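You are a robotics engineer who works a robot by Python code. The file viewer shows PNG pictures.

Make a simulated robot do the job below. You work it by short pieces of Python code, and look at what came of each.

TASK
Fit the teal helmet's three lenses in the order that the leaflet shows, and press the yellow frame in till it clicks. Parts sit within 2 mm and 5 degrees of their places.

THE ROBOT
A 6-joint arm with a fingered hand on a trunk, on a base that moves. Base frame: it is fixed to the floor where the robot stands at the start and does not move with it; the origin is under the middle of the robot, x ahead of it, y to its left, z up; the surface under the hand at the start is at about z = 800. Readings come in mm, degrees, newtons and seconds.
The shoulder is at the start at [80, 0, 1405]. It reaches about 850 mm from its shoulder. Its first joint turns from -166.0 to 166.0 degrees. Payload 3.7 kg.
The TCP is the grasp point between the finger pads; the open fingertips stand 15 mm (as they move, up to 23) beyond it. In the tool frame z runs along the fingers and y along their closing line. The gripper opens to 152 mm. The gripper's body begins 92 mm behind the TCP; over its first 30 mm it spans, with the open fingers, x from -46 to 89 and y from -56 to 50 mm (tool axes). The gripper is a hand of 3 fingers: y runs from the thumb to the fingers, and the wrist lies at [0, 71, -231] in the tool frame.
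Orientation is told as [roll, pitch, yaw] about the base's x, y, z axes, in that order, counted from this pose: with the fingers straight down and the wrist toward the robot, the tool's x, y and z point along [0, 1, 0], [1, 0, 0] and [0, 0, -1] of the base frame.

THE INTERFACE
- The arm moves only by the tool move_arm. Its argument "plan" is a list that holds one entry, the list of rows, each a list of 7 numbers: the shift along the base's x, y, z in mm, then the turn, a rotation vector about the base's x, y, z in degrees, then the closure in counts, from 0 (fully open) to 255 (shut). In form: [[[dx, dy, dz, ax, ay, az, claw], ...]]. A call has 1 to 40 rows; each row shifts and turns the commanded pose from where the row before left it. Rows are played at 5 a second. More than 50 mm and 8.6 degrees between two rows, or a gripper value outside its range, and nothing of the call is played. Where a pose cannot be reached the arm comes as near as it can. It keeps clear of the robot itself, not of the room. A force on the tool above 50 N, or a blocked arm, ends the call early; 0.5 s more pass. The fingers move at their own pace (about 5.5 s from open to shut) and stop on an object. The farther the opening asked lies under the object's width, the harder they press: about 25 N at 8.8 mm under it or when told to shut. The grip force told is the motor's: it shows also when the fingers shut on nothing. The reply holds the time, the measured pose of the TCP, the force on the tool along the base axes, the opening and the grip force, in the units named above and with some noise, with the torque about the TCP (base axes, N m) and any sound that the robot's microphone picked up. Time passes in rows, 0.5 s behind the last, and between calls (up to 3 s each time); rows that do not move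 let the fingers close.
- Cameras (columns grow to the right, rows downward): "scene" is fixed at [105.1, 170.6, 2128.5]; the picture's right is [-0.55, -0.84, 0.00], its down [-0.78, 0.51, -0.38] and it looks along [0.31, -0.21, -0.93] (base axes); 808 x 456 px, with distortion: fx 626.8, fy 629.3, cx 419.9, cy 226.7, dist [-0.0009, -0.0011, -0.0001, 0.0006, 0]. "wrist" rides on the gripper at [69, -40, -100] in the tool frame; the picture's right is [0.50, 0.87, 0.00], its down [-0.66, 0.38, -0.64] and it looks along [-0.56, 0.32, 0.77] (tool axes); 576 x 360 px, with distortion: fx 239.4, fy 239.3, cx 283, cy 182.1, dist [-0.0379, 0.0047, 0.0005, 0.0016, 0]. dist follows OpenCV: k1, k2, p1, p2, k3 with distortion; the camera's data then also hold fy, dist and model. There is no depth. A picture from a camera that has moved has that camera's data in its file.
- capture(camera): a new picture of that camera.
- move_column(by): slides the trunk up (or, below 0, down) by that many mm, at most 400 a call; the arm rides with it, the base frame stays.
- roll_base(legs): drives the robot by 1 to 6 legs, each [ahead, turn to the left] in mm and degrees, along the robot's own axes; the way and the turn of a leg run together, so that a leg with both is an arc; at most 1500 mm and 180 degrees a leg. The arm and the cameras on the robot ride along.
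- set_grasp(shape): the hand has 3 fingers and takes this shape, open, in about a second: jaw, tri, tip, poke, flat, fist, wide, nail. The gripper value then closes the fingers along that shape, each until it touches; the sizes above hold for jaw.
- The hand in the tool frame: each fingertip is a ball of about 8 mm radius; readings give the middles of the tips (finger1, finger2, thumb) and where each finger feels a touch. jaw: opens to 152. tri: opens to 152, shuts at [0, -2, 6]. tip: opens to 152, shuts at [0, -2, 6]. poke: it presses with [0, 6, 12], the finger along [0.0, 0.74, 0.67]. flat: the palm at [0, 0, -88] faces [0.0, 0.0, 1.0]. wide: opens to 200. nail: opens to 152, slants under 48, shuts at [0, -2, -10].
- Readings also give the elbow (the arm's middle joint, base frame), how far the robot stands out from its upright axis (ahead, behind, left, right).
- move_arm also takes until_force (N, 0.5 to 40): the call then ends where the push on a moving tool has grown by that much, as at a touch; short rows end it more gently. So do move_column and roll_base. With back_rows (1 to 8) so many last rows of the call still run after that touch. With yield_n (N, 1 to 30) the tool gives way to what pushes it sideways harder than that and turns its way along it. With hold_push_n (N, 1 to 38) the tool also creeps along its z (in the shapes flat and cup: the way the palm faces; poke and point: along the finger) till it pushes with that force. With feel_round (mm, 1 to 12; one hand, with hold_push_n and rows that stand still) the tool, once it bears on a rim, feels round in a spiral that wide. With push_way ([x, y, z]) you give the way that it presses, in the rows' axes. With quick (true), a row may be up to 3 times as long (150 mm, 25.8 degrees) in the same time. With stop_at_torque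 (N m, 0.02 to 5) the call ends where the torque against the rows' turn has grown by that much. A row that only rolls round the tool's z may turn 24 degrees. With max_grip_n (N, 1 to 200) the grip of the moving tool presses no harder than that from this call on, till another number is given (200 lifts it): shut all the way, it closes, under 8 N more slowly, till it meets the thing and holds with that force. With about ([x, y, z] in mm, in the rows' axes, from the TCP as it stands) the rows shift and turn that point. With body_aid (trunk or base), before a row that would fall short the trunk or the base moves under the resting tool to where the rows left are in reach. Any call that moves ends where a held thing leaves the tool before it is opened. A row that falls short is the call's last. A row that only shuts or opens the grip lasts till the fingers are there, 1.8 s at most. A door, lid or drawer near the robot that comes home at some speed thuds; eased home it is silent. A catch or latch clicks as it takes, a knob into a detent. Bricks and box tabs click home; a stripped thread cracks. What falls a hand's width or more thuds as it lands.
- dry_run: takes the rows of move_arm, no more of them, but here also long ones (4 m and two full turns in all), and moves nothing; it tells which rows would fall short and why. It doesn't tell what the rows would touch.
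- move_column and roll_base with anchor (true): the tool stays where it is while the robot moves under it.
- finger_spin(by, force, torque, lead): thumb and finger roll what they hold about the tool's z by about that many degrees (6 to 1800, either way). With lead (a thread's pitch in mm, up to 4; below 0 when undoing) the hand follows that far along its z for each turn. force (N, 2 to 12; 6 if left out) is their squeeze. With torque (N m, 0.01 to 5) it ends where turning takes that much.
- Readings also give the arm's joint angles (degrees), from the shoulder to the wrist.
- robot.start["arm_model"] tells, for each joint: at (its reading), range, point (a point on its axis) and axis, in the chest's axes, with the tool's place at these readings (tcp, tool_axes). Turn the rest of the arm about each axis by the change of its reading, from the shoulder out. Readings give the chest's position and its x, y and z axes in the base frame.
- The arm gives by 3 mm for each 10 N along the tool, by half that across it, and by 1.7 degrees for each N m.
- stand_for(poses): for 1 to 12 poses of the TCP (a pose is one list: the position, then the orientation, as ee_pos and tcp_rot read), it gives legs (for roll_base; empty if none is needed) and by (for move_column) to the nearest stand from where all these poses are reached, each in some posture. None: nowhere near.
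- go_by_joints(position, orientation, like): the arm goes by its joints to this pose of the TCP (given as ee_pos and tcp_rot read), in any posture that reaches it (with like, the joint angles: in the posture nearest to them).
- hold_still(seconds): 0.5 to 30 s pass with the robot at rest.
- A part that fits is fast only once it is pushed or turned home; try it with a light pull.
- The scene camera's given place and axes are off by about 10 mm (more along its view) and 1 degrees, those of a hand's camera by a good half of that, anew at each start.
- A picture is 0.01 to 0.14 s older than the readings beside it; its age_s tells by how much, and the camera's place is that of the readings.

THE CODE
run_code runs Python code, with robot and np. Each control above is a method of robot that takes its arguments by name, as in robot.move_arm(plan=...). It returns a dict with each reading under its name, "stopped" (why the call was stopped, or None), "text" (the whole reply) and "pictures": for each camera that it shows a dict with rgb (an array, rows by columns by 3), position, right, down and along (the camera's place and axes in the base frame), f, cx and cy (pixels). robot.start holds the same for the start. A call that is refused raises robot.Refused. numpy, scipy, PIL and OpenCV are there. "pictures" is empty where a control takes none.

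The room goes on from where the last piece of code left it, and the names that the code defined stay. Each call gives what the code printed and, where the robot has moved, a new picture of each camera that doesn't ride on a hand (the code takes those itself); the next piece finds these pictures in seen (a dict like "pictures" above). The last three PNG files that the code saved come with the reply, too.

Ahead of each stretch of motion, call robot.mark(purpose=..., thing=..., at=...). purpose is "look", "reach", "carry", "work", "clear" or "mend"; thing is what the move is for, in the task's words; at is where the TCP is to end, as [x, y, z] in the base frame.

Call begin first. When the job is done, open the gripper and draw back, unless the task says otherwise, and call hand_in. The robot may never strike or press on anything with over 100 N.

Request:
begin()

```text
The code runs in /workdir/runs/start0.
clock: 0.0
ee_pos: [305.5, -427.4, 923.2]
tcp_rot: [0.0, 0.0, 0.0]
force: [-0.2, -0.3, -0.4]
torque: [-0.04, 0.0, 0.01]
width: 152.0
finger_force: 0.0
shape: jaw
fingertips: [[72.5, 42.6, 5.5], [-73.0, 41.5, 5.3], [-0.1, -84.3, 6.0]]
joint angles: [55.3, 42.6, 0.0, 49.7, -35.1, -113.4, -63.5]
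elbow: [226.7, -210.6, 1178.5]
trunk travel left (down, up): [-765.0, 75.0]
robot x, y, heading: [1.6, 2.1, 0.1]
stands out: [436.0, 268.0, 304.0, 513.0]
chest position: [0.4, -0.4, 1404.4]
chest axes: [[1.0, 0.0, 0.0], [0.0, 1.0, 0.0001], [0.0, -0.0001, 1.0]]
at 0 s; pictures: scene
```

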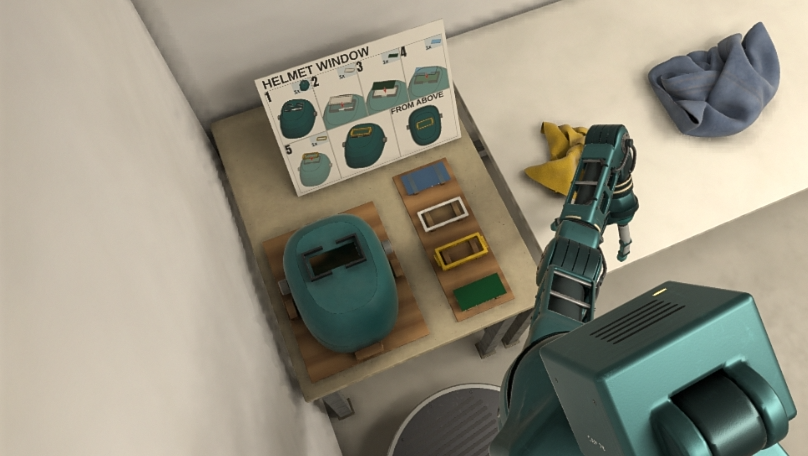

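```python
from PIL import Image
import cv2, json
s=robot.start
print({k:v for k,v in s.items() if k not in('pictures','text')})
p=robot.capture(camera='scene')['pictures']['scene']
print({k:v for k,v in p.items() if k!='rgb'})
def crop(rgb,box,sc,name):
    im=Image.fromarray(rgb).crop(box); im=im.resize((int(im.width*sc),int(im.height*sc)),Image.LANCZOS); im.save(name)
crop(p['rgb'],(240,10,480,210),5,'a.png')
crop(p['rgb'],(250,140,540,400),4,'b.png')
w=robot.capture(camera='wrist')['pictures']['wrist']
print({k:v for k,v in w.items() if k!='rgb'})
crop(w['rgb'],(0,0,576,360),2,'c.png')
```

```text
{'stopped': None, 'clock': 0.0, 'ee_pos': [305.5, -427.4, 923.2], 'tcp_rot': [0.0, 0.0, 0.0], 'force': [-0.2, -0.3, -0.4], 'torque': [-0.04, 0.0, 0.01], 'width': 152.0, 'finger_force': 0.0, 'shape': 'jaw', 'fingertips': [[72.5, 42.6, 5.5], [-73.0, 41.5, 5.3], [-0.1, -84.3, 6.0]], 'joint angles': [55.3, 42.6, 0.0, 49.7, -35.1, -113.4, -63.5], 'elbow': [226.7, -210.6, 1178.5], 'trunk travel left (down, up)': [-765.0, 75.0], 'robot x, y, heading': [1.6, 2.1, 0.1], 'stands out': [436.0, 268.0, 304.0, 513.0], 'chest position': [0.4, -0.4, 1404.4], 'chest axes': [[1.0, 0.0, 0.0], [0.0, 1.0, 0.0001], [0.0, -0.0001, 1.0]], 'arm_model': {'at': [55.27, 42.63, 0.0, 49.74, -35.14, -113.42, -63.5], 'range': [[-164.0, 164.0], [-66.0, 124.0], [0.0, 0.0], [2.0, 147.0], [-164.0, 164.0], [-115.0, 55.0], [-172.0, 172.0]], 'point': [[80.0, 0.2, 98.3], [80.0, 0.2, 0.1], [119.5, -56.8, -75.3], [226.4, -211.0, -227.3], [274.8, -281.0, -258.8], [376.1, -427.1, -251.5], [331.1, -427.1, -305.1]], 'axis': [[0.0, -0.0001, -1.0], [-0.8219, -0.5697, 0.0001], [0.0, 0.0, 0.0], [-0.8219, -0.5697, 0.0001], [0.5692, -0.8212, 0.0415], [-0.6856, -0.4462, 0.5752], [-0.6427, 0.0, -0.7661]], 'slides': [False, False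, False, False, False, False, False], 'tcp': [305.5, -427.1, -482.0], 'tool_axes': [[0.0, 1.0, 0.0], [1.0, 0.0, 0.0001], [0.0001, 0.0, -1.0]]}}
{'position': array([ 105.1,  170.6, 2128.5]), 'right': array([-0.5478, -0.8366,  0.    ]), 'down': array([-0.7751,  0.5076, -0.3762]), 'along': array([ 0.3147, -0.2061, -0.9265]), 'f': 626.8, 'cx': 419.9, 'cy': 226.7, 'fy': 629.3, 'dist': array([-0.0009, -0.0011, -0.0001,  0.0006,  0.    ]), 'model': 'radial', 'age_s': 0.089}
{'position': array([ 264.1, -357.4, 1022.8]), 'right': array([ 0.8658,  0.5003, -0.0011]), 'down': array([ 0.3838, -0.6628,  0.6428]), 'along': array([ 0.3209, -0.557 , -0.766 ]), 'f': 239.4, 'cx': 283.0, 'cy': 182.1, 'fy': 239.3, 'dist': array([-0.0379,  0.0047,  0.0005,  0.0016,  0.    ]), 'model': 'radial', 'age_s': 0.056}
at 0 s; pictures: a.png, b.png, c.png
```

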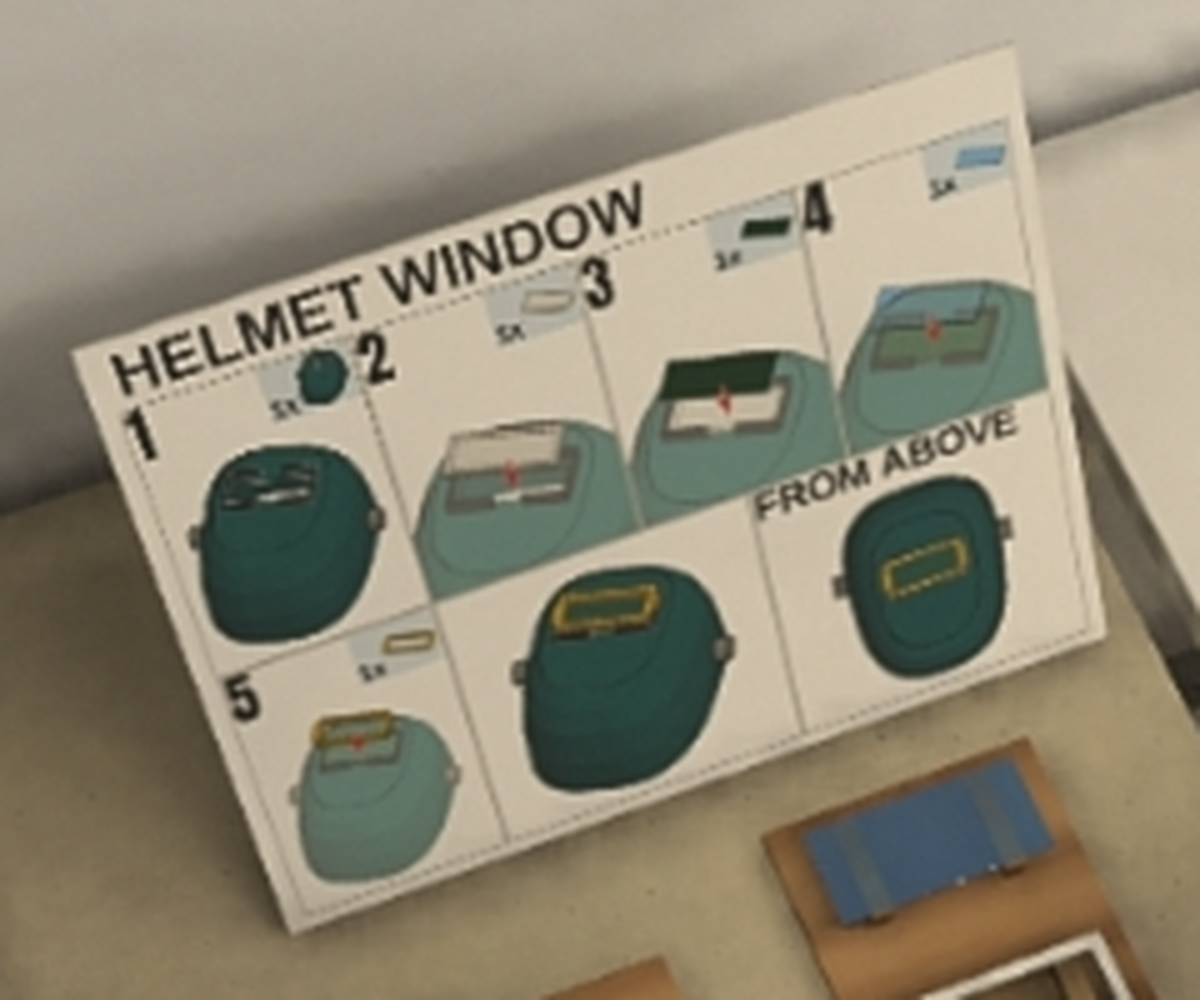

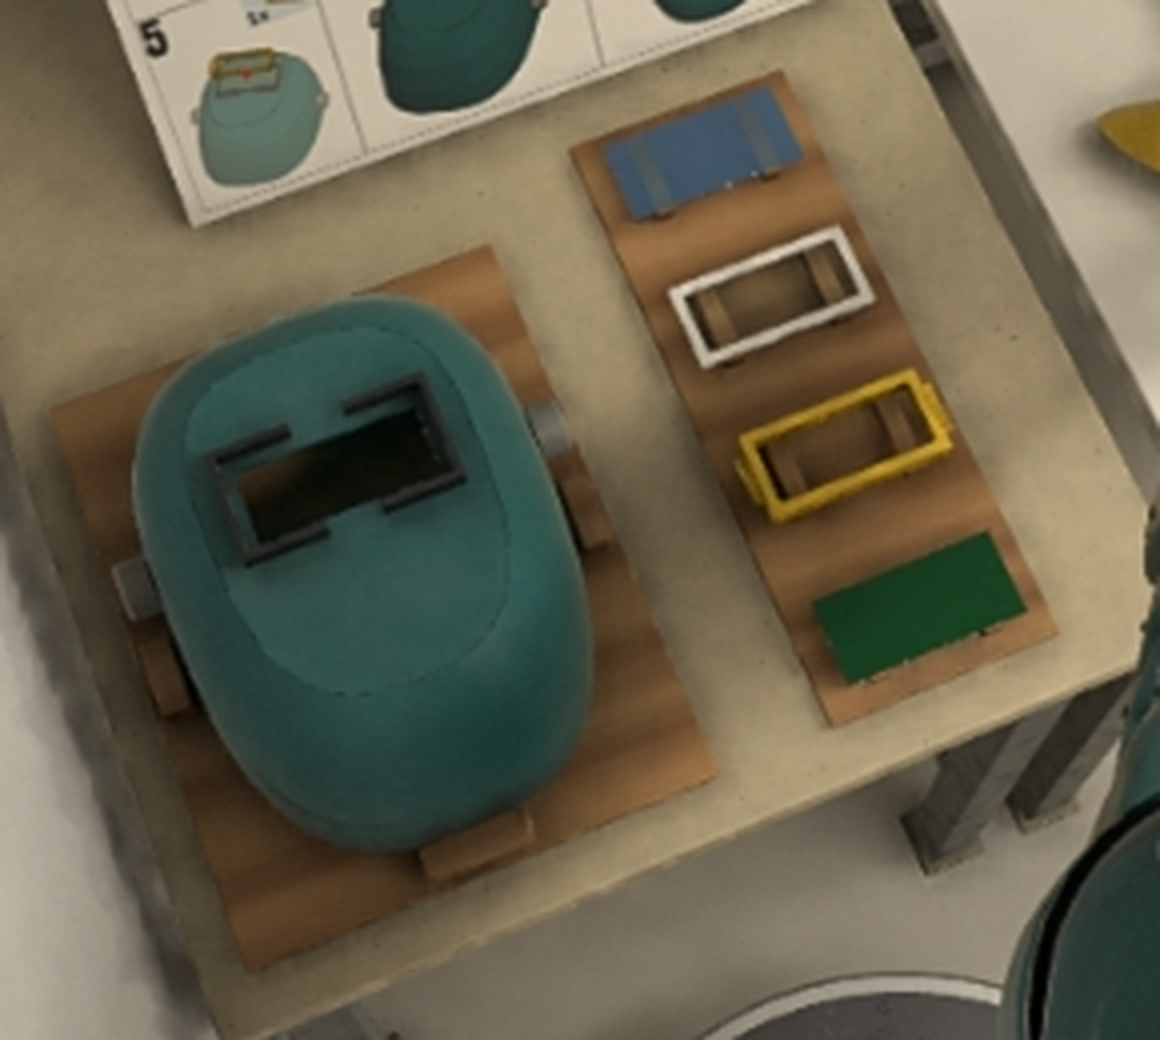

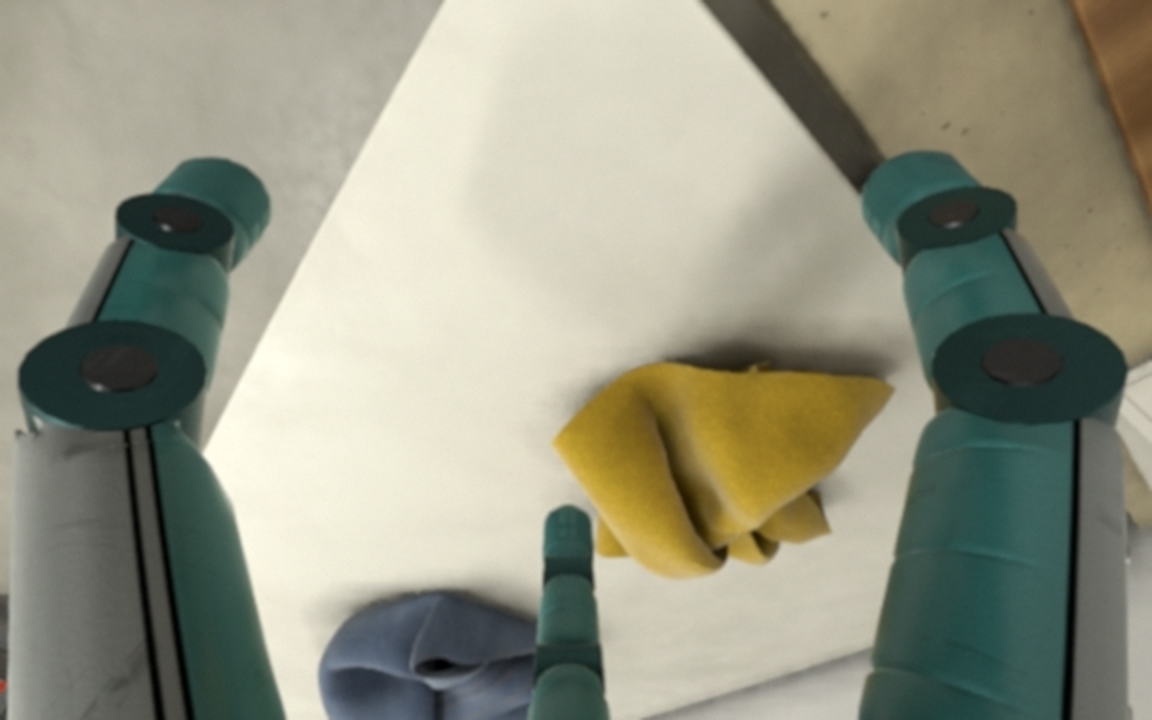

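```python
def avg(cam,n=8):
    ps=[robot.capture(camera=cam)['pictures'][cam] for _ in range(n)]
    q=dict(ps[-1]); q['rgbf']=np.mean([x['rgb'].astype(float) for x in ps],0); q['rgb']=q['rgbf'].round().astype(np.uint8)
    for k in('position','right','down','along'): q[k]=np.mean([x[k] for x in ps],0)
    return q
def Kof(p): return np.array([[p['f'],0,p['cx']],[0,p['fy'],p['cy']],[0,0,1.]])
def Rof(p): return np.array([p['right'],p['down'],p['along']])
def ray(p,uv):
    n=cv2.undistortPoints(np.array(uv,float).reshape(-1,1,2),Kof(p),np.array(p['dist'])).reshape(-1,2)
    d=np.c_[n,np.ones(len(n))]@Rof(p); return d/np.linalg.norm(d,axis=1,keepdims=True)
def onz(p,uv,z):
    d=ray(p,uv); t=(z-p['position'][2])/d[:,2]; return p['position']+d*t[:,None]
def proj(p,X):
    Xc=(np.array(X,float).reshape(-1,3)-p['position'])@Rof(p).T
    return cv2.projectPoints(Xc,np.zeros(3),np.zeros(3),Kof(p),np.array(p['dist']))[0].reshape(-1,2)
S0=avg('scene',12)
crop(S0['rgb'],(385,150,525,330),7,'a.png')
crop(S0['rgb'],(290,220,380,295),12,'b.png')
# rectified leaflet
src=np.float32([[254.3,80],[443,18.3],[461.3,137],[298.3,197]])-0.5
dst=np.float32([[0,0],[1400,0],[1400,990],[0,990]])
Image.fromarray(cv2.warpPerspective(S0['rgb'],cv2.getPerspectiveTransform(src,dst),(1400,990),flags=cv2.INTER_CUBIC)).save('c.png')
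np.set_printoptions(precision=1,suppress=True)
```

```text
at 0 s; pictures: a.png, b.png, c.png
```

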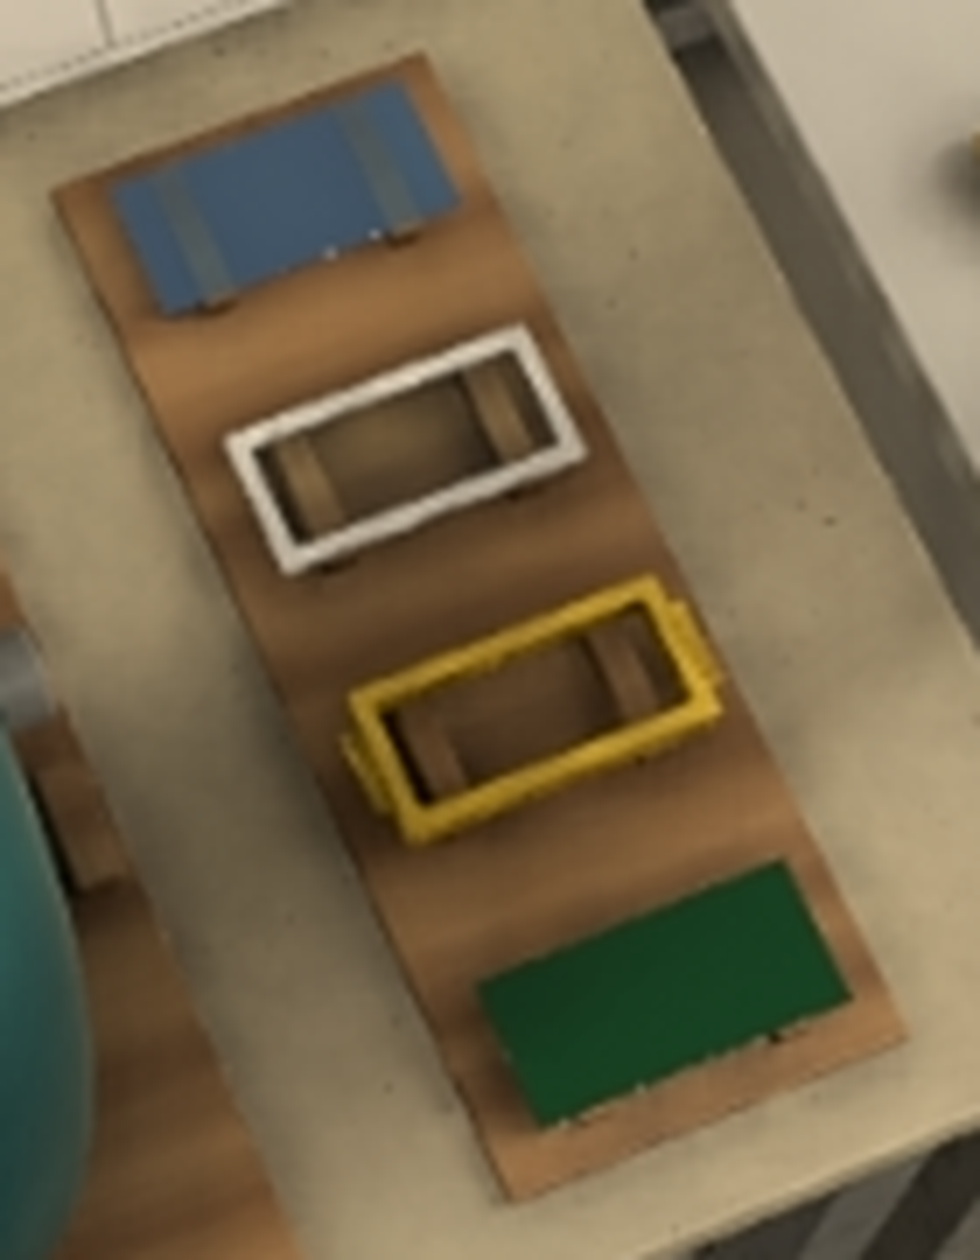

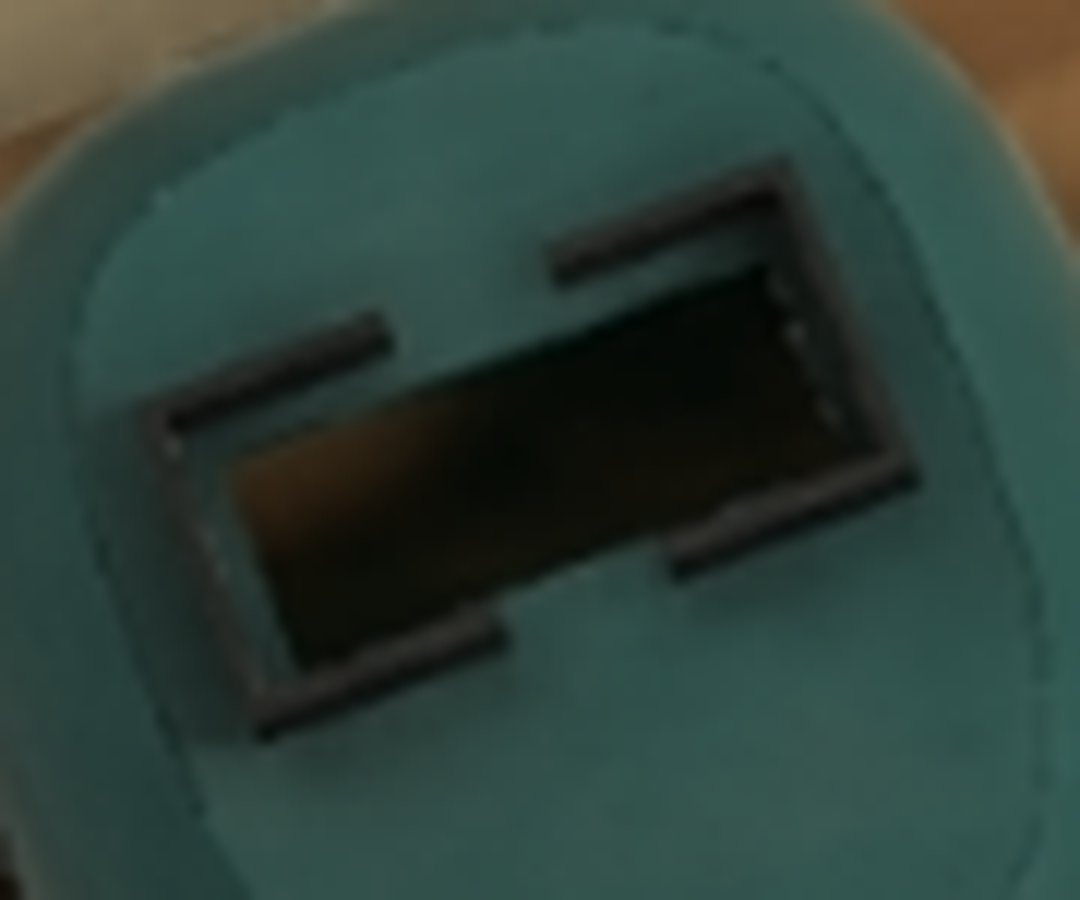

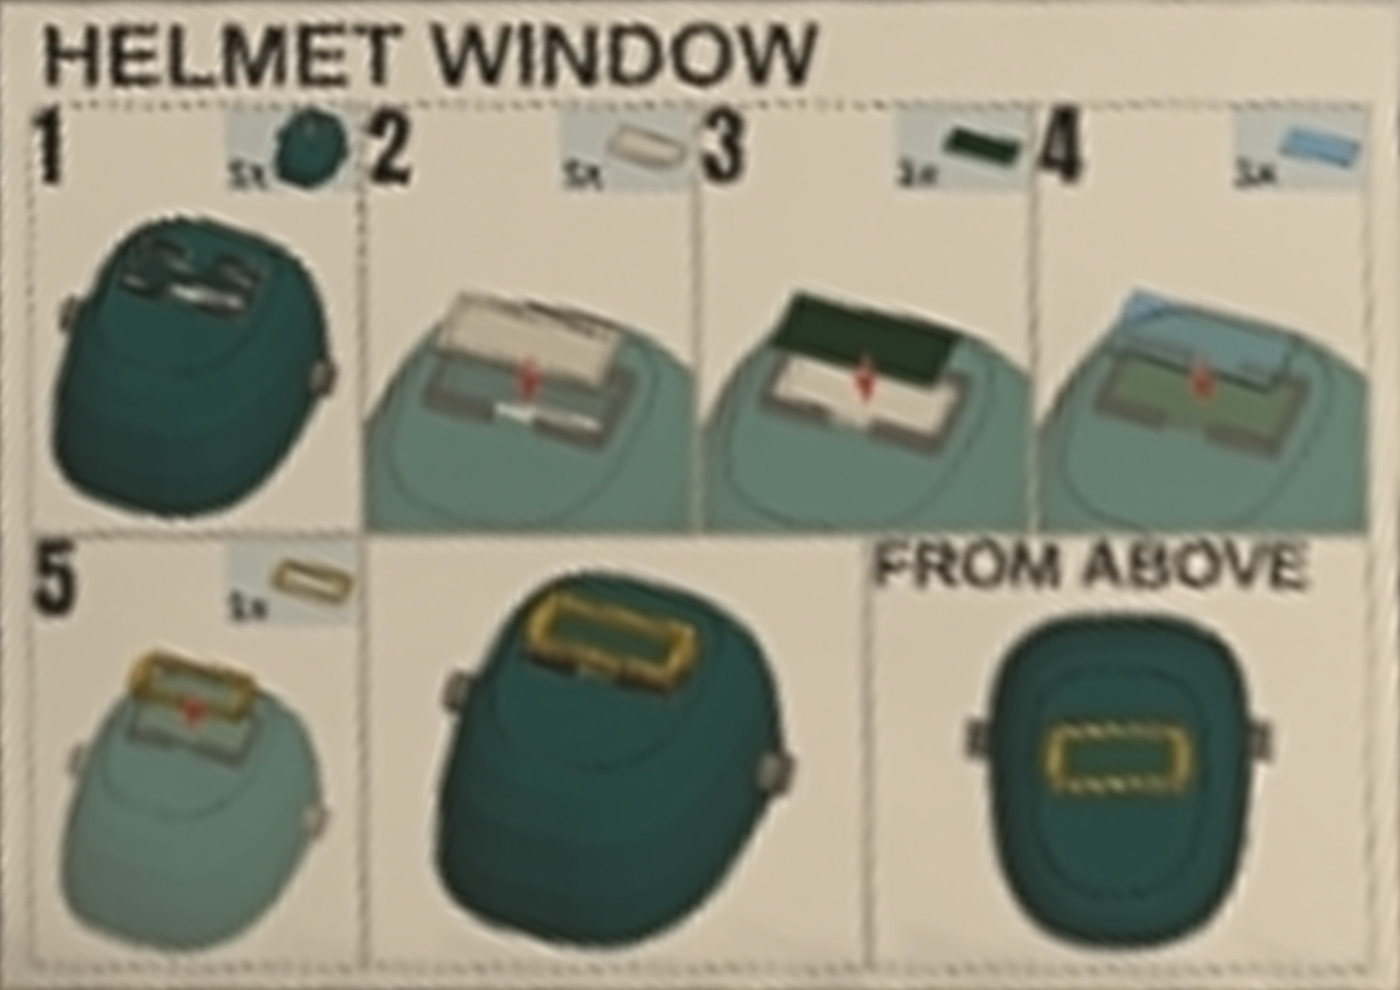

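```python
def uv(pts,box,sc): return np.array(pts,float)/sc+np.array(box[:2])-0.5
A=lambda pts: uv(pts,(385,150),7)
B=lambda pts: uv(pts,(290,220),12)
sc_parts={'blue':A([[108,185],[405,80],[461,207],[165,316]]),
'white':A([[222,438],[524,322],[588,457],[286,577]]),
'yellow':A([[348,697],[653,573],[722,712],[414,842]]),
'green':A([[476,986],[783,857],[853,997],[543,1130]]),
'board':A([[50,190],[425,52],[908,1037],[510,1200]]),
'pocket':B([[138,402],[790,152],[918,458],[255,722]])}
def rectinfo(P):
    c=P.mean(0); L=(P[1]-P[0]+P[2]-P[3])/2; W=(P[0]-P[3]+P[1]-P[2])/2
    return c, round(np.linalg.norm(L),1), round(np.linalg.norm(W),1), round(np.degrees(np.arctan2(L[1],L[0])),1), round(np.degrees(np.arctan2(W[1],W[0])),1)
for k,v in sc_parts.items():
    for z in ([780,800,820,850] if k!='pocket' else [900,950,1000]):
        print(k,z,rectinfo(onz(S0,v,z)))
print('table',onz(S0,[[212,123],[306,401],[536,307],[458,95]],800))
print('leaflet bottom',onz(S0,[[298,197],[461,137]],800))
for z in (950,1000,1050,1100): print('leaflet top',onz(S0,[[254,80],[443,18]],z))
print(onz(w,[[535,0],[576,107],[385,0],[440,77]],800))
print(proj(S0,[[305.5-84,-427.4,917],[305.5+42,-427.4+73,917]]))
```

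```text
blue 780 (array([ 662.1, -209.5,  780. ]), np.float64(109.5), np.float64(52.7), np.float64(-101.4), np.float64(-11.8))
blue 800 (array([ 653.8, -203.9,  800. ]), np.float64(107.9), np.float64(51.9), np.float64(-101.4), np.float64(-11.8))
blue 820 (array([ 645.6, -198.3,  820. ]), np.float64(106.3), np.float64(51.1), np.float64(-101.4), np.float64(-11.8))
blue 850 (array([ 633.2, -189.8,  850. ]), np.float64(103.8), np.float64(49.9), np.float64(-101.4), np.float64(-11.8))
white 780 (array([ 562.1, -191.8,  780. ]), np.float64(110.3), np.float64(53.8), np.float64(-100.4), np.float64(-10.6))
white 800 (array([ 555.3, -186.4,  800. ]), np.float64(108.6), np.float64(53.0), np.float64(-100.4), np.float64(-10.6))
white 820 (array([ 548.5, -181.1,  820. ]), np.float64(107.0), np.float64(52.2), np.float64(-100.4), np.float64(-10.6))
white 850 (array([ 538.4, -173. ,  850. ]), np.float64(104.5), np.float64(51.0), np.float64(-100.4), np.float64(-10.6))
yellow 780 (array([ 463.3, -176.1,  780. ]), np.float64(110.3), np.float64(53.4), np.float64(-99.8), np.float64(-10.2))
yellow 800 (array([ 458., -171.,  800.]), np.float64(108.7), np.float64(52.6), np.float64(-99.8), np.float64(-10.2))
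yellow 820 (array([ 452.7, -165.9,  820. ]), np.float64(107.1), np.float64(51.8), np.float64(-99.8), np.float64(-10.2))
yellow 850 (array([ 444.7, -158.1,  850. ]), np.float64(104.6), np.float64(50.6), np.float64(-99.8), np.float64(-10.2))
green 780 (array([ 361.2, -155.7,  780. ]), np.float64(108.7), np.float64(50.8), np.float64(-99.9), np.float64(-9.9))
green 800 (array([ 357.4, -150.9,  800. ]), np.float64(107.0), np.float64(50.1), np.float64(-99.9), np.float64(-9.9))
green 820 (array([ 353.6, -146. ,  820. ]), np.float64(105.4), np.float64(49.3), np.float64(-99.9), np.float64(-9.9))
green 850 (array([ 347.9, -138.8,  850. ]), np.float64(103.0), np.float64(48.2), np.float64(-99.9), np.float64(-9.9))
board 780 (array([ 507.5, -178.1,  780. ]), np.float64(138.8), np.float64(381.5), np.float64(-100.9), np.float64(-10.3))
board 800 (array([ 501.5, -172.9,  800. ]), np.float64(136.8), np.float64(375.8), np.float64(-100.9), np.float64(-10.3))
board 820 (array([ 495.5, -167.8,  820. ]), np.float64(134.7), np.float64(370.2), np.float64(-100.9), np.float64(-10.3))
board 850 (array([ 486.6, -160. ,  850. ]), np.float64(131.6), np.float64(361.7), np.float64(-100.9), np.float64(-10.3))
pocket 900 (array([567.1,  82.8, 900. ]), np.float64(120.9), np.float64(62.1), np.float64(-100.4), np.float64(-10.3))
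pocket 950 (array([548.3,  86.4, 950. ]), np.float64(116.0), np.float64(59.5), np.float64(-100.4), np.float64(-10.3))
pocket 1000 (array([ 529.5,   90. , 1000. ]), np.float64(111.1), np.float64(57.0), np.float64(-100.4), np.float64(-10.3))
table [[1064.5  152.   800. ]
 [ 362.3  282.3  800. ]
 [ 261.  -233.3  800. ]
 [ 800.3 -398.5  800. ]]
leaflet bottom [[ 774.5   72.2  800. ]
 [ 697.5 -336.7  800. ]]
leaflet top [[1005.1   26.   950. ]
 [ 915.9 -425.   950. ]]
leaflet top [[ 966.9   32.2 1000. ]
 [ 881.5 -399.8 1000. ]]
leaflet top [[ 928.7   38.3 1050. ]
 [ 847.1 -374.5 1050. ]]
leaflet top [[ 890.5   44.4 1100. ]
 [ 812.7 -349.2 1100. ]]
[[ 432.6 -265.5  800. ]
 [ 560.8 -288.3  800. ]
 [ 334.1 -325.8  800. ]
 [ 417.7 -341.5  800. ]]
[[633.4 257.1]
 [566.9 227.4]]
at 0 s; pictures: none, as the robot has not moved
```

```python
from scipy.spatial.transform import Rotation as Rot, Slerp
R0=np.array([[0,1,0],[1,0,0],[0,0,-1.]]).T
def Rtool(rpy): return Rot.from_euler('xyz',rpy,degrees=True).as_matrix()@R0
def rpy(R): return Rot.from_matrix(R@R0.T).as_euler('xyz',degrees=True)
def Rgrip(a,tilt):
    # a: direction of the part's short axis (deg); tilt>0 raises finger2 (on the -Y side)
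    u=np.array([np.cos(np.radians(a)),np.sin(np.radians(a)),0])
    return Rot.from_rotvec(-u*np.radians(tilt)).as_matrix()@Rtool([0,0,a-30])
def row(p0,Ra,p1,Rb,c): return [*(np.array(p1,float)-p0),*Rot.from_matrix(Rb@Ra.T).as_rotvec(degrees=True),c]
Rg=Rgrip(-10.4,15)
print(rpy(Rg),[Rg@np.array(t) for t in ([33.5,19.3,14],[-33.5,19.3,14],[0,-38.7,14],[69,-40,-100],[0,71,-231])])
p0=np.array(s['ee_pos']);Ra=Rtool([0,0,0])
for tilt in (15,0):
  Rg=Rgrip(-10.4,tilt)
  pts=[[548,-200,930],[548,-200,835],[548,-200,1030],[548,66,1030],[548,66,965],[548,66,1030],[353,-165,1000],[353,-165,835],[645,-218,900],[645,-218,835]]
  rows=[];pp,RR=p0,Ra
  for q in pts: rows.append([float(x) for x in row(pp,RR,q,Rg,100)]);pp,RR=np.array(q,float),Rg
  print(robot.dry_run(plan=[rows])['text'])
  print(robot.stand_for(poses=[[*map(float,q),*map(float,rpy(Rg))] for q in pts])['text'])
```

```text
[-13.1  -7.4 -39.5] [array([ 35.6,   8.8, -18.5]), array([ -7.4, -40.3,  -3.5]), array([-30.2,  20.9, -18.5]), array([ 18.4, 101.3,  76. ]), array([ 65.1,  14. , 232.3])]
would fall short: row 1, 2, 3, 4, 5, 6, 7, 8, 9, 10 (row 1: joint 5 at its end (1 is at the shoulder); short by 318.0 mm and 41.0 degrees; no clear posture reaches the last pose from here; it does with the base 600.0 mm ahead and 0.0 to the left; with body_aid the robot looks for a place from which the rows are in reach)
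fingertips at the last pose, as now bent (base frame): [[724.0, -192.0, 818.0], [630.0, -299.0, 851.0], [580.0, -166.0, 818.0]]
legs: None
by: None
would fall short: row 1, 2, 3, 4, 5, 6, 7, 8, 9, 10 (row 1: joint 5 at its end (1 is at the shoulder); short by 317.0 mm and 39.0 degrees; no clear posture reaches the last pose from here; with body_aid the robot looks for a place from which the rows are in reach)
fingertips at the last pose, as now bent (base frame): [[724.0, -189.0, 829.0], [630.0, -301.0, 829.0], [581.0, -163.0, 829.0]]
legs: None
by: None
at 0 s; pictures: scene
```

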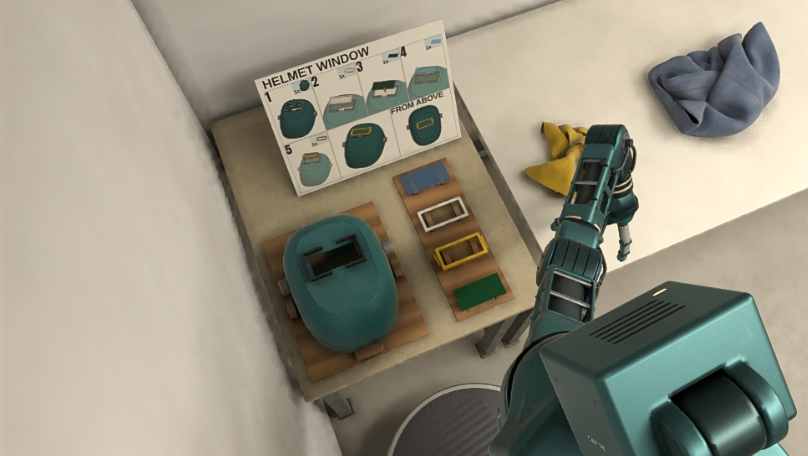

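```python
from scipy.optimize import least_squares
am=s['arm_model']; q0=np.array(am['at']); rng=np.array(am['range']); idx=[0,1,3,4,5,6]
def fk(q,chest=np.array([0.4,-0.4,1404.4]),allp=False):
    R=np.eye(3);t=np.zeros(3);pts=[]
    for i in range(7):
        pts.append(R@np.array(am['point'][i])+t+chest)
        if i==2: continue
        a=np.array(am['axis'][i]);a=a/np.linalg.norm(a);P=np.array(am['point'][i])
        Ri=Rot.from_rotvec(a*np.radians(q[i]-q0[i])).as_matrix()
        t=R@(P-Ri@P)+t;R=R@Ri
    p=R@np.array(am['tcp'])+t+chest; Rt=R@np.array(am['tool_axes']).T
    return (p,Rt,np.array(pts)) if allp else (p,Rt)
def ik(p,R,qs,dz=0,bounded=True):
    ch=np.array([0.4,-0.4,1404.4+dz])
    def f(x):
        q=np.zeros(7);q[idx]=x;pp,RR=fk(q,ch)
        return np.r_[pp-p,5*Rot.from_matrix(RR@R.T).as_rotvec(degrees=True)]
    x0=np.array(qs)[idx]
    r=least_squares(f,np.clip(x0,rng[idx,0]+.01,rng[idx,1]-.01),bounds=(rng[idx,0],rng[idx,1])) if bounded else least_squares(f,x0)
    q=np.zeros(7);q[idx]=r.x;return q,np.linalg.norm(r.fun)
rs=np.random.RandomState(0)
def allik(p,R,dz=0,n=14):
    out=[]
    for k in range(n):
        qs=np.array([np.degrees(-np.arctan2(p[1],p[0]-80)),40,0,50,rs.uniform(-160,160),rs.uniform(-110,50),rs.uniform(-170,170)])
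        q,e=ik(np.array(p,float),R,qs,dz)
        if e<1 and not any(np.abs(q-o).max()<2 for o in out): out.append(q)
    return out
for yaw in (-160.4,-100.4,19.6,49.6,79.6,109.6,139.6,169.6):
    print('yaw',yaw)
    for P in ([548,-181,830],[353,-146,830],[645,-198,830],[548,86,965],[548,86,1030]):
        print('  ',P,allik(P,Rtool([0,0,yaw]),n=8))
```

```text
yaw -160.4
   [548, -181, 830] [array([ 27. ,  28.4,   0. ,  56. ,  33. , -59. , 122.5])]
   [353, -146, 830] [array([ 39.4,  -5.4,   0. , 102.8,  34.5, -76.8, 119.2])]
   [645, -198, 830] []
   [548, 86, 965] [array([ -8.9,  21.9,   0. ,  96.8,   7. , -79.2, 170.4])]
   [548, 86, 1030] [array([ -8.9,  26.8,   0. , 104.1,   6.9, -91.4, 171.9])]
yaw -100.4
   [548, -181, 830] []
   [353, -146, 830] [array([  39.6,    6.5,    0. ,   89.2,   37.5, -112.9,   70.5])]
   [645, -198, 830] []
   [548, 86, 965] [array([ -2.1,  29.9,   0. ,  83. ,  39.6, -99.8, 114.1])]
   [548, 86, 1030] [array([  -2.1,   34. ,    0. ,   90.6,   41.5, -108.6,  121.9])]
yaw 19.6
   [548, -181, 830] []
   [353, -146, 830] []
   [645, -198, 830] []
   [548, 86, 965] []
   [548, 86, 1030] []
yaw 49.6
   [548, -181, 830] []
   [353, -146, 830] [array([  16.1,    5.5,    0. ,   90.5,  -38.6, -110.1,  -74.8])]
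   [645, -198, 830] []
   [548, 86, 965] []
   [548, 86, 1030] []
yaw 79.6
   [548, -181, 830] [array([ 13. ,  42.2,   0. ,  29.6, -41.8, -74.5, -80. ])]
   [353, -146, 830] [array([ 15. ,  -0.6,   0. ,  97.7, -39.9, -92.5, -98.1])]
   [645, -198, 830] []
   [548, 86, 965] []
   [548, 86, 1030] []
yaw 109.6
   [548, -181, 830] [array([  14.4,   30.4,    0. ,   52.4,  -36.7,  -63.1, -112.8])]
   [353, -146, 830] [array([  17.6,   -6.3,    0. ,  103.8,  -32.3,  -73.3, -124.5])]
   [645, -198, 830] []
   [548, 86, 965] [array([ -19. ,   32.4,    0. ,   78.5,  -41.8, -105.5, -104.2])]
   [548, 86, 1030] [array([ -19. ,   36.2,    0. ,   86.3,  -44.7, -113.9, -112.6])]
yaw 139.6
   [548, -181, 830] [array([  18.1,   25. ,    0. ,   61.8,  -18.4,  -50.5, -150.5]), array([ 18.1,  25. ,   0. ,  61.8, 161.5,  50.5,  29.5])]
   [353, -146, 830] [array([  24.5,   -9.8,    0. ,  107. ,  -11.8,  -58.9, -161.6])]
   [645, -198, 830] []
   [548, 86, 965] [array([ -17.7,   26.4,    0. ,   89.1,  -33.1,  -91.4, -130. ])]
   [548, 86, 1030] [array([ -17.7,   30.9,    0. ,   96.5,  -33.8, -101.3, -136.5])]
yaw 169.6
   [548, -181, 830] [array([ 22.9,  24.3,   0. ,  63. ,  10.7, -48.5, 163.3])]
   [353, -146, 830] [array([ 33.2,  -9.4,   0. , 106.7,  16.6, -60.6, 153.8])]
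   [645, -198, 830] []
   [548, 86, 965] [array([ -14. ,   22.5,    0. ,   95.7,  -15.6,  -81.2, -158.4])]
   [548, 86, 1030] [array([ -14. ,   27.4,    0. ,  103. ,  -15.4,  -92.9, -161.7])]
at 0 s; pictures: none, as the robot has not moved
```

```python
def Rgrip(a,tilt):
    # camera on the -Y side, finger2 on the +Y side; tilt>0 raises finger2
    u=np.array([np.cos(np.radians(a)),np.sin(np.radians(a)),0])
    return Rot.from_rotvec(u*np.radians(tilt)).as_matrix()@Rtool([0,0,a+150])
Rg=Rgrip(-10.4,15)
print(rpy(Rg),[Rg@np.array(t) for t in ([33.5,19.3,14],[-33.5,19.3,14],[0,-38.7,14],[69,-40,-100],[0,71,-231])])
qs=np.array([18,25,0,62,-18,-50,-150.])
for dz in (0,-50,-100):
  for tilt in (0,15):
    print('dz',dz,'tilt',tilt)
    for P in ([551,-162,830],[356,-127,830],[648,-179,830],[648,-179,1000],[551,105,965],[551,105,1030]):
        print('  ',P,*ik(np.array(P,float),Rgrip(-10.4,tilt),qs,dz))
```

```text
[-13.1  -7.4 140.5] [array([-35.6,  -8.8, -18.5]), array([ 7.4, 40.3, -3.5]), array([ 30.2, -20.9, -18.5]), array([ -18.4, -101.3,   76. ]), array([-65.1, -14. , 232.3])]
dz 0 tilt 0
   [551, -162, 830] [  15.5   24.4    0.    62.8  -20.1  -51.7 -147.7] 4.109858339662019e-13
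   [356, -127, 830] [  20.   -10.5    0.   107.7  -15.   -59.9 -156.5] 4.685648019884093e-13
   [648, -179, 830] [  14.6   50.6    0.    13.5  -33.9  -29.2 -129.4] 22.22579882583998
   [648, -179, 1000] [  14.5   45.9    0.    60.1  -17.4  -69.8 -153.4] 5.549477312652954e-13
   [551, 105, 965] [ -19.9   27.9    0.    86.6  -34.   -91.6 -127.7] 4.672582966938367e-12
   [551, 105, 1030] [ -19.9   32.2    0.    94.   -34.7 -101.3 -134.4] 1.7526121494507248e-13
dz 0 tilt 15
   [551, -162, 830] [  23.4   26.5    0.    59.6    1.2  -51.5 -158.8] 3.246787337092969e-13
   [356, -127, 830] [  33.7   -7.6    0.   105.3    7.5  -63.9 -170. ] 5.705532798283156e-13
   [648, -179, 830] [  20.8   51.     0.    13.5   -2.4  -27.3 -153.6] 27.085078892892774
   [648, -179, 1000] [  21.    47.8    0.    56.5   -0.5  -69.7 -155.9] 4.2441101282474406e-13
   [551, 105, 965] [ -12.7   23.5    0.    94.4  -18.7  -88.3 -126.7] 3.4094566915901744e-13
   [551, 105, 1030] [ -12.7   28.3    0.   101.6  -19.   -99.8 -130.6] 3.983332054409033e-13
dz -50 tilt 0
   [551, -162, 830] [  15.5   23.6    0.    75.1  -17.7  -62.5 -152.1] 1.3438538721704398e-13
   [356, -127, 830] [  20.    -9.8    0.   117.9  -13.7  -70.5 -159.5] 4.774625370748778e-13
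   [648, -179, 830] [  14.5   53.4    0.    17.5  -27.7  -37.2 -136.9] 2.7289977581739495e-13
   [648, -179, 1000] [  14.5   48.3    0.    66.2  -16.7  -78.  -156. ] 2.3843277737022143e-13
   [551, 105, 965] [ -19.9   31.     0.    92.5  -34.4  -99.1 -132.8] 4.14230523529736e-13
   [551, 105, 1030] [ -19.9   36.7    0.    97.8  -36.  -108.1 -139.4] 2.980375564072295e-13
dz -50 tilt 15
   [551, -162, 830] [  23.4   25.5    0.    72.3    1.   -63.1 -158.6] 3.423506683932254e-13
   [356, -127, 830] [  33.7   -6.8    0.   115.4    7.   -74.7 -168.5] 2.649093591789844e-13
   [648, -179, 830] [  20.9   55.5    0.    13.5   -1.   -33.9 -155.2] 4.952592784341554
   [648, -179, 1000] [  21.    50.     0.    63.    -0.5  -78.4 -156. ] 6.492085054968087e-12
   [551, 105, 965] [ -12.7   27.     0.   100.2  -18.9  -97.2 -129.7] 2.992343805944261e-13
   [551, 105, 1030] [ -12.7   33.3    0.   105.3  -19.7 -108.  -133.6] 1.5470585285433186e-11
dz -100 tilt 0
   [551, -162, 830] [  15.5   24.6    0.    84.4  -16.5  -72.4 -155.3] 3.438818547662409e-13
   [356, -127, 830] [  20.    -7.3    0.   127.   -13.   -81.7 -162.2] 5.900173663844781e-13
   [648, -179, 830] [  14.5   45.6    0.    45.4  -19.9  -55.6 -148.1] 2.7633133017500135e-13
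   [648, -179, 1000] [  14.5   51.9    0.    70.1  -16.4  -85.2 -158.2] 1.3112503831097278e-11
   [551, 105, 965] [ -19.9   35.3    0.    96.8  -35.5 -106.1 -137.9] 3.238673335090426e-13
   [551, 105, 1030] [ -19.9   42.2    0.   100.   -37.8 -114.2 -144.3] 1.2204390631415994e-11
dz -100 tilt 15
   [551, -162, 830] [  23.4   26.3    0.    81.7    1.   -73.5 -158.4] 2.606273461283698e-12
   [356, -127, 830] [  33.7   -4.3    0.   124.2    6.8  -86.  -167.1] 1.0090744246512842e-11
   [648, -179, 830] [  21.    48.2    0.    40.4   -0.6  -54.  -155.7] 2.7584289504065673e-13
   [648, -179, 1000] [  21.    53.5    0.    66.9   -0.5  -85.8 -156. ] 7.096272204890752e-12
   [551, 105, 965] [ -12.7   31.7    0.   104.4  -19.5 -105.6 -132.7] 2.547932271238218e-12
   [551, 105, 1030] [ -12.7   39.1    0.   107.3  -20.8 -115.  -136.5] 2.2661932428760854
at 0 s; pictures: none, as the robot has not moved
```

```python
class St: pass
C=St(); C.p=np.array(s['ee_pos'],float); C.R=Rtool([0,0,0]); C.c=0; C.last=s
def show(r):
    print({k:r.get(k) for k in ('stopped','clock','ee_pos','tcp_rot','force','torque','width','finger_force','fingertips')})
    ex={k:v for k,v in r.items() if k not in s and k!='pictures' and k!='text'}
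    if ex: print(ex)
def pathrows(pts,R1,c1,vmax=35,wmax=7,n=None,cramp=True):
    # Bezier through control points pts (last is the goal), eased
    P=np.array([C.p]+[np.array(x,float) for x in pts])
    from scipy.special import comb
    k=len(P)-1; tt=np.linspace(0,1,400)
    cur=sum(comb(k,i)*((1-tt)**(k-i)*tt**i)[:,None]*P[i] for i in range(k+1))
    L=np.r_[0,np.cumsum(np.linalg.norm(np.diff(cur,axis=0),axis=1))]+tt*1e-9
    rv=Rot.from_matrix(R1@C.R.T).as_rotvec(degrees=True)
    if n is None: n=int(max(2,np.ceil(1.3*max(L[-1]/vmax,np.linalg.norm(rv)/wmax))))
    x=(np.arange(n)+.5)/n; v=np.minimum(1,np.minimum(x,1-x)/0.22); v/=v.sum(); f=np.cumsum(v)
    Q=np.array([np.interp(f*L[-1],L,cur[:,j]) for j in range(3)]).T
    D=np.diff(np.vstack([C.p,Q]),axis=0)
    return [[*map(float,D[i]),*map(float,rv*v[i]),float(round(C.c+(c1-C.c)*f[i]) if cramp else c1)] for i in range(n)]
def play(rows,**kw):
    r=robot.move_arm(plan=[rows],**kw); C.last=r
    if r['stopped'] or any(k in kw for k in('hold_push_n','yield_n','about')):
        C.p=np.array(r['ee_pos'],float); C.R=Rtool(r['tcp_rot'])
    else:
        for x in rows: C.p=C.p+x[:3]; C.R=Rot.from_rotvec(x[3:6],degrees=True).as_matrix()@C.R
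    C.c=rows[-1][6]; show(r); return r
def go(pts,R1=None,c1=None,vmax=35,wmax=7,n=None,check=True,**kw):
    rows=pathrows(pts,C.R if R1 is None else R1,C.c if c1 is None else c1,vmax,wmax,n)
    if check:
        t=robot.dry_run(plan=[rows])['text']
        if 'would fall short: row' in t: print(t); return None
    return play(rows,**kw)
views={}
def snap(name,sc=2.5,n=8,fn='a.png'):
    rr=[robot.capture(camera='wrist') for _ in range(n)]
    ps=[x['pictures']['wrist'] for x in rr]
    q=dict(ps[-1]); q['rgbf']=np.mean([x['rgb'].astype(float) for x in ps],0); q['rgb']=q['rgbf'].round().astype(np.uint8)
    for k in('position','right','down','along'): q[k]=np.mean([x[k] for x in ps],0)
    q['sd']=np.std([x['position'] for x in ps],0)
    q['cmd']=(C.p.copy(),C.R.copy()); q['read']={k:v for k,v in C.last.items() if k!='pictures'}
    views[name]=q
    if fn: crop(q['rgb'],(0,0,576,360),sc,fn)
    return q
T=[551,-162,1030]
robot.mark(purpose='reach',thing='white-rimmed clear lens',at=[551,-162,835])
r=go([[320,-400,1020],T],Rgrip(-10.4,0),118)
print(r['text'])
q=snap('v1'); print(q['sd'],q['position'])
```

```text
would fall short: row 5 (row 5: joint 5 at its end (1 is at the shoulder); short by 17.0 mm and 5.0 degrees; another posture of the arm reaches the last pose; with body_aid the robot looks for a place from which the rows are in reach)
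fingertips at the last pose, as now bent (base frame): [[471.0, -190.0, 1024.0], [566.0, -79.0, 1024.0], [615.0, -216.0, 1024.0]]
Traceback (most recent call last):
  File "code7", line 48, in <module>
    print(r['text'])
          ~^^^^^^^^
TypeError: 'NoneType' object is not subscriptable
at 0 s; pictures: scene
```

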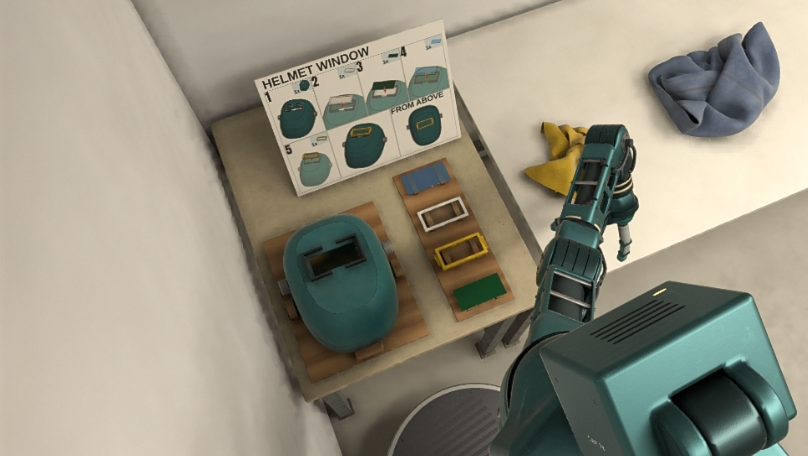

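```python
qT,e=ik(np.array(T,float),Rgrip(-10.4,0),qs);print(qT)
def ease(n,a=0.22):
    x=(np.arange(n)+.5)/n; v=np.minimum(1,np.minimum(x,1-x)/a); return np.cumsum(v/v.sum())
n=28
fr=np.r_[ease(24,0.15),np.ones(4)]; fp=np.r_[0,0,ease(26,0.45)]
rows=[];pp,RR=C.p.copy(),C.R.copy();qq=q0.copy()
for i in range(n):
    t=fp[i]; P=(1-t)**2*C.p+2*t*(1-t)*np.array([380,-300,1010.])+t*t*np.array(T,float); Rn=Rtool([0,0,139.6*fr[i]])
    rows.append([float(x) for x in row(pp,RR,P,Rn,round(118*min(1,(i+1)/20)))]);pp,RR=P,Rn
    qq,e=ik(P,Rn,qq)
    if i%3==0:print(P,qq,round(e,2))
print(np.abs(rows).max(0))
print(robot.dry_run(plan=[rows])['text'])
```

```text
[  15.5   30.6    0.    97.   -15.7  -90.3 -160.5]
[ 305.5 -427.4  923.2] [  55.2   42.3    0.    50.6  -35.6 -113.3  -64.6] 0.0
[ 307.3 -424.4  925.3] [  54.    38.     0.    59.4  -39.4 -109.   -78.5] 0.0
[ 317.2 -408.3  935.8] [  51.3   31.6    0.    73.5  -41.3 -103.5  -97.6] 0.0
[ 337.5 -378.3  953.9] [  47.1   26.1    0.    87.2  -39.4  -99.6 -114.9] 0.0
[ 372.  -333.9  977.2] [  40.7   22.7    0.    98.3  -35.2  -98.1 -129.7] 0.0
[ 421.8 -278.7 1000.4] [  32.1   22.3    0.   104.5  -30.2  -97.7 -141.2] 0.0
[ 473.9 -228.2 1016.4] [  24.6   24.3    0.   105.1  -23.3  -95.4 -151.6] 0.0
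[ 515.3 -191.6 1024.9] [  20.3   26.9    0.   102.6  -15.1  -92.  -161.8] 0.0
[ 541.9 -169.4 1028.9] [  16.8   29.6    0.    98.7  -14.9  -90.7 -161.7] 0.0
[ 551. -162. 1030.] [  15.5   30.6    0.    97.   -15.7  -90.3 -160.5] 0.0
[ 18.2  18.6   8.3   0.    0.    6.8 118. ]
every row is in reach
fingertips at the last pose, as now bent (base frame): [[472.0, -190.0, 1023.0], [566.0, -79.0, 1023.0], [615.0, -216.0, 1023.0]]
at 0 s; pictures: scene
```

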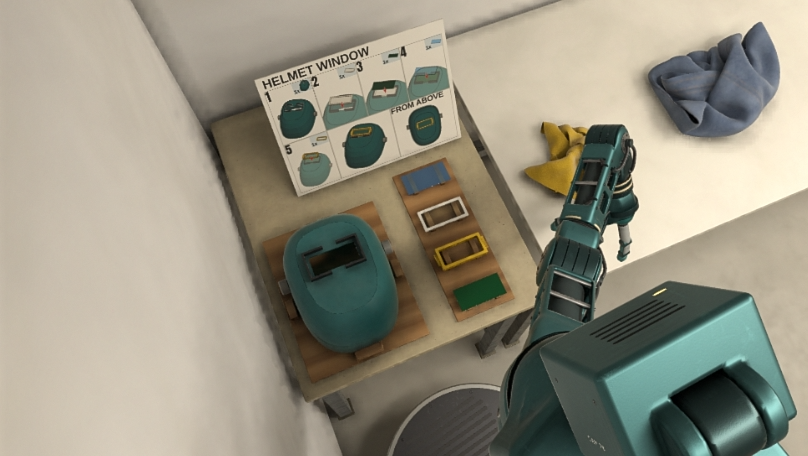

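```python
snap('v0',fn=None)
r=play(rows)
print(r['text'])
q=snap('v1'); print(q['sd'],q['position'])
```

```text
{'stopped': None, 'clock': 6.0, 'ee_pos': [551.3, -161.3, 1030.6], 'tcp_rot': [0.1, 0.0, 139.5], 'force': [0.0, -0.2, -0.3], 'torque': [0.01, -0.01, 0.02], 'width': 81.7, 'finger_force': 0.1, 'fingertips': [[42.7, 24.4, 6.1], [-43.2, 25.1, 5.9], [-0.1, -49.9, 6.4]]}
{"joints allow a turn about the tool's z of": [60.0, -10.0]}
clock: 6.0
ee_pos: [551.3, -161.3, 1030.6]
tcp_rot: [0.1, 0.0, 139.5]
force: [0.0, -0.2, -0.3]
torque: [0.01, -0.01, 0.02]
width: 81.7
finger_force: 0.1
shape: jaw
fingertips: [[42.7, 24.4, 6.1], [-43.2, 25.1, 5.9], [-0.1, -49.9, 6.4]]
joint angles: [15.4, 30.6, 0.0, 96.9, -15.9, -90.3, -160.4]
elbow: [277.0, -55.1, 1130.0]
joints allow a turn about the tool's z of: [60.0, -10.0]
trunk travel left (down, up): [-765.0, 75.0]
robot x, y, heading: [1.6, 2.1, 0.1]
stands out: [620.0, 268.0, 304.0, 304.0]
chest position: [0.5, -0.3, 1404.4]
chest axes: [[1.0, 0.0, 0.0], [0.0, 1.0, 0.0], [0.0, 0.0, 1.0]]
[0. 0. 0.] [ 536.3 -239.7 1129.4]
at 6 s; pictures: scene, a.png
```

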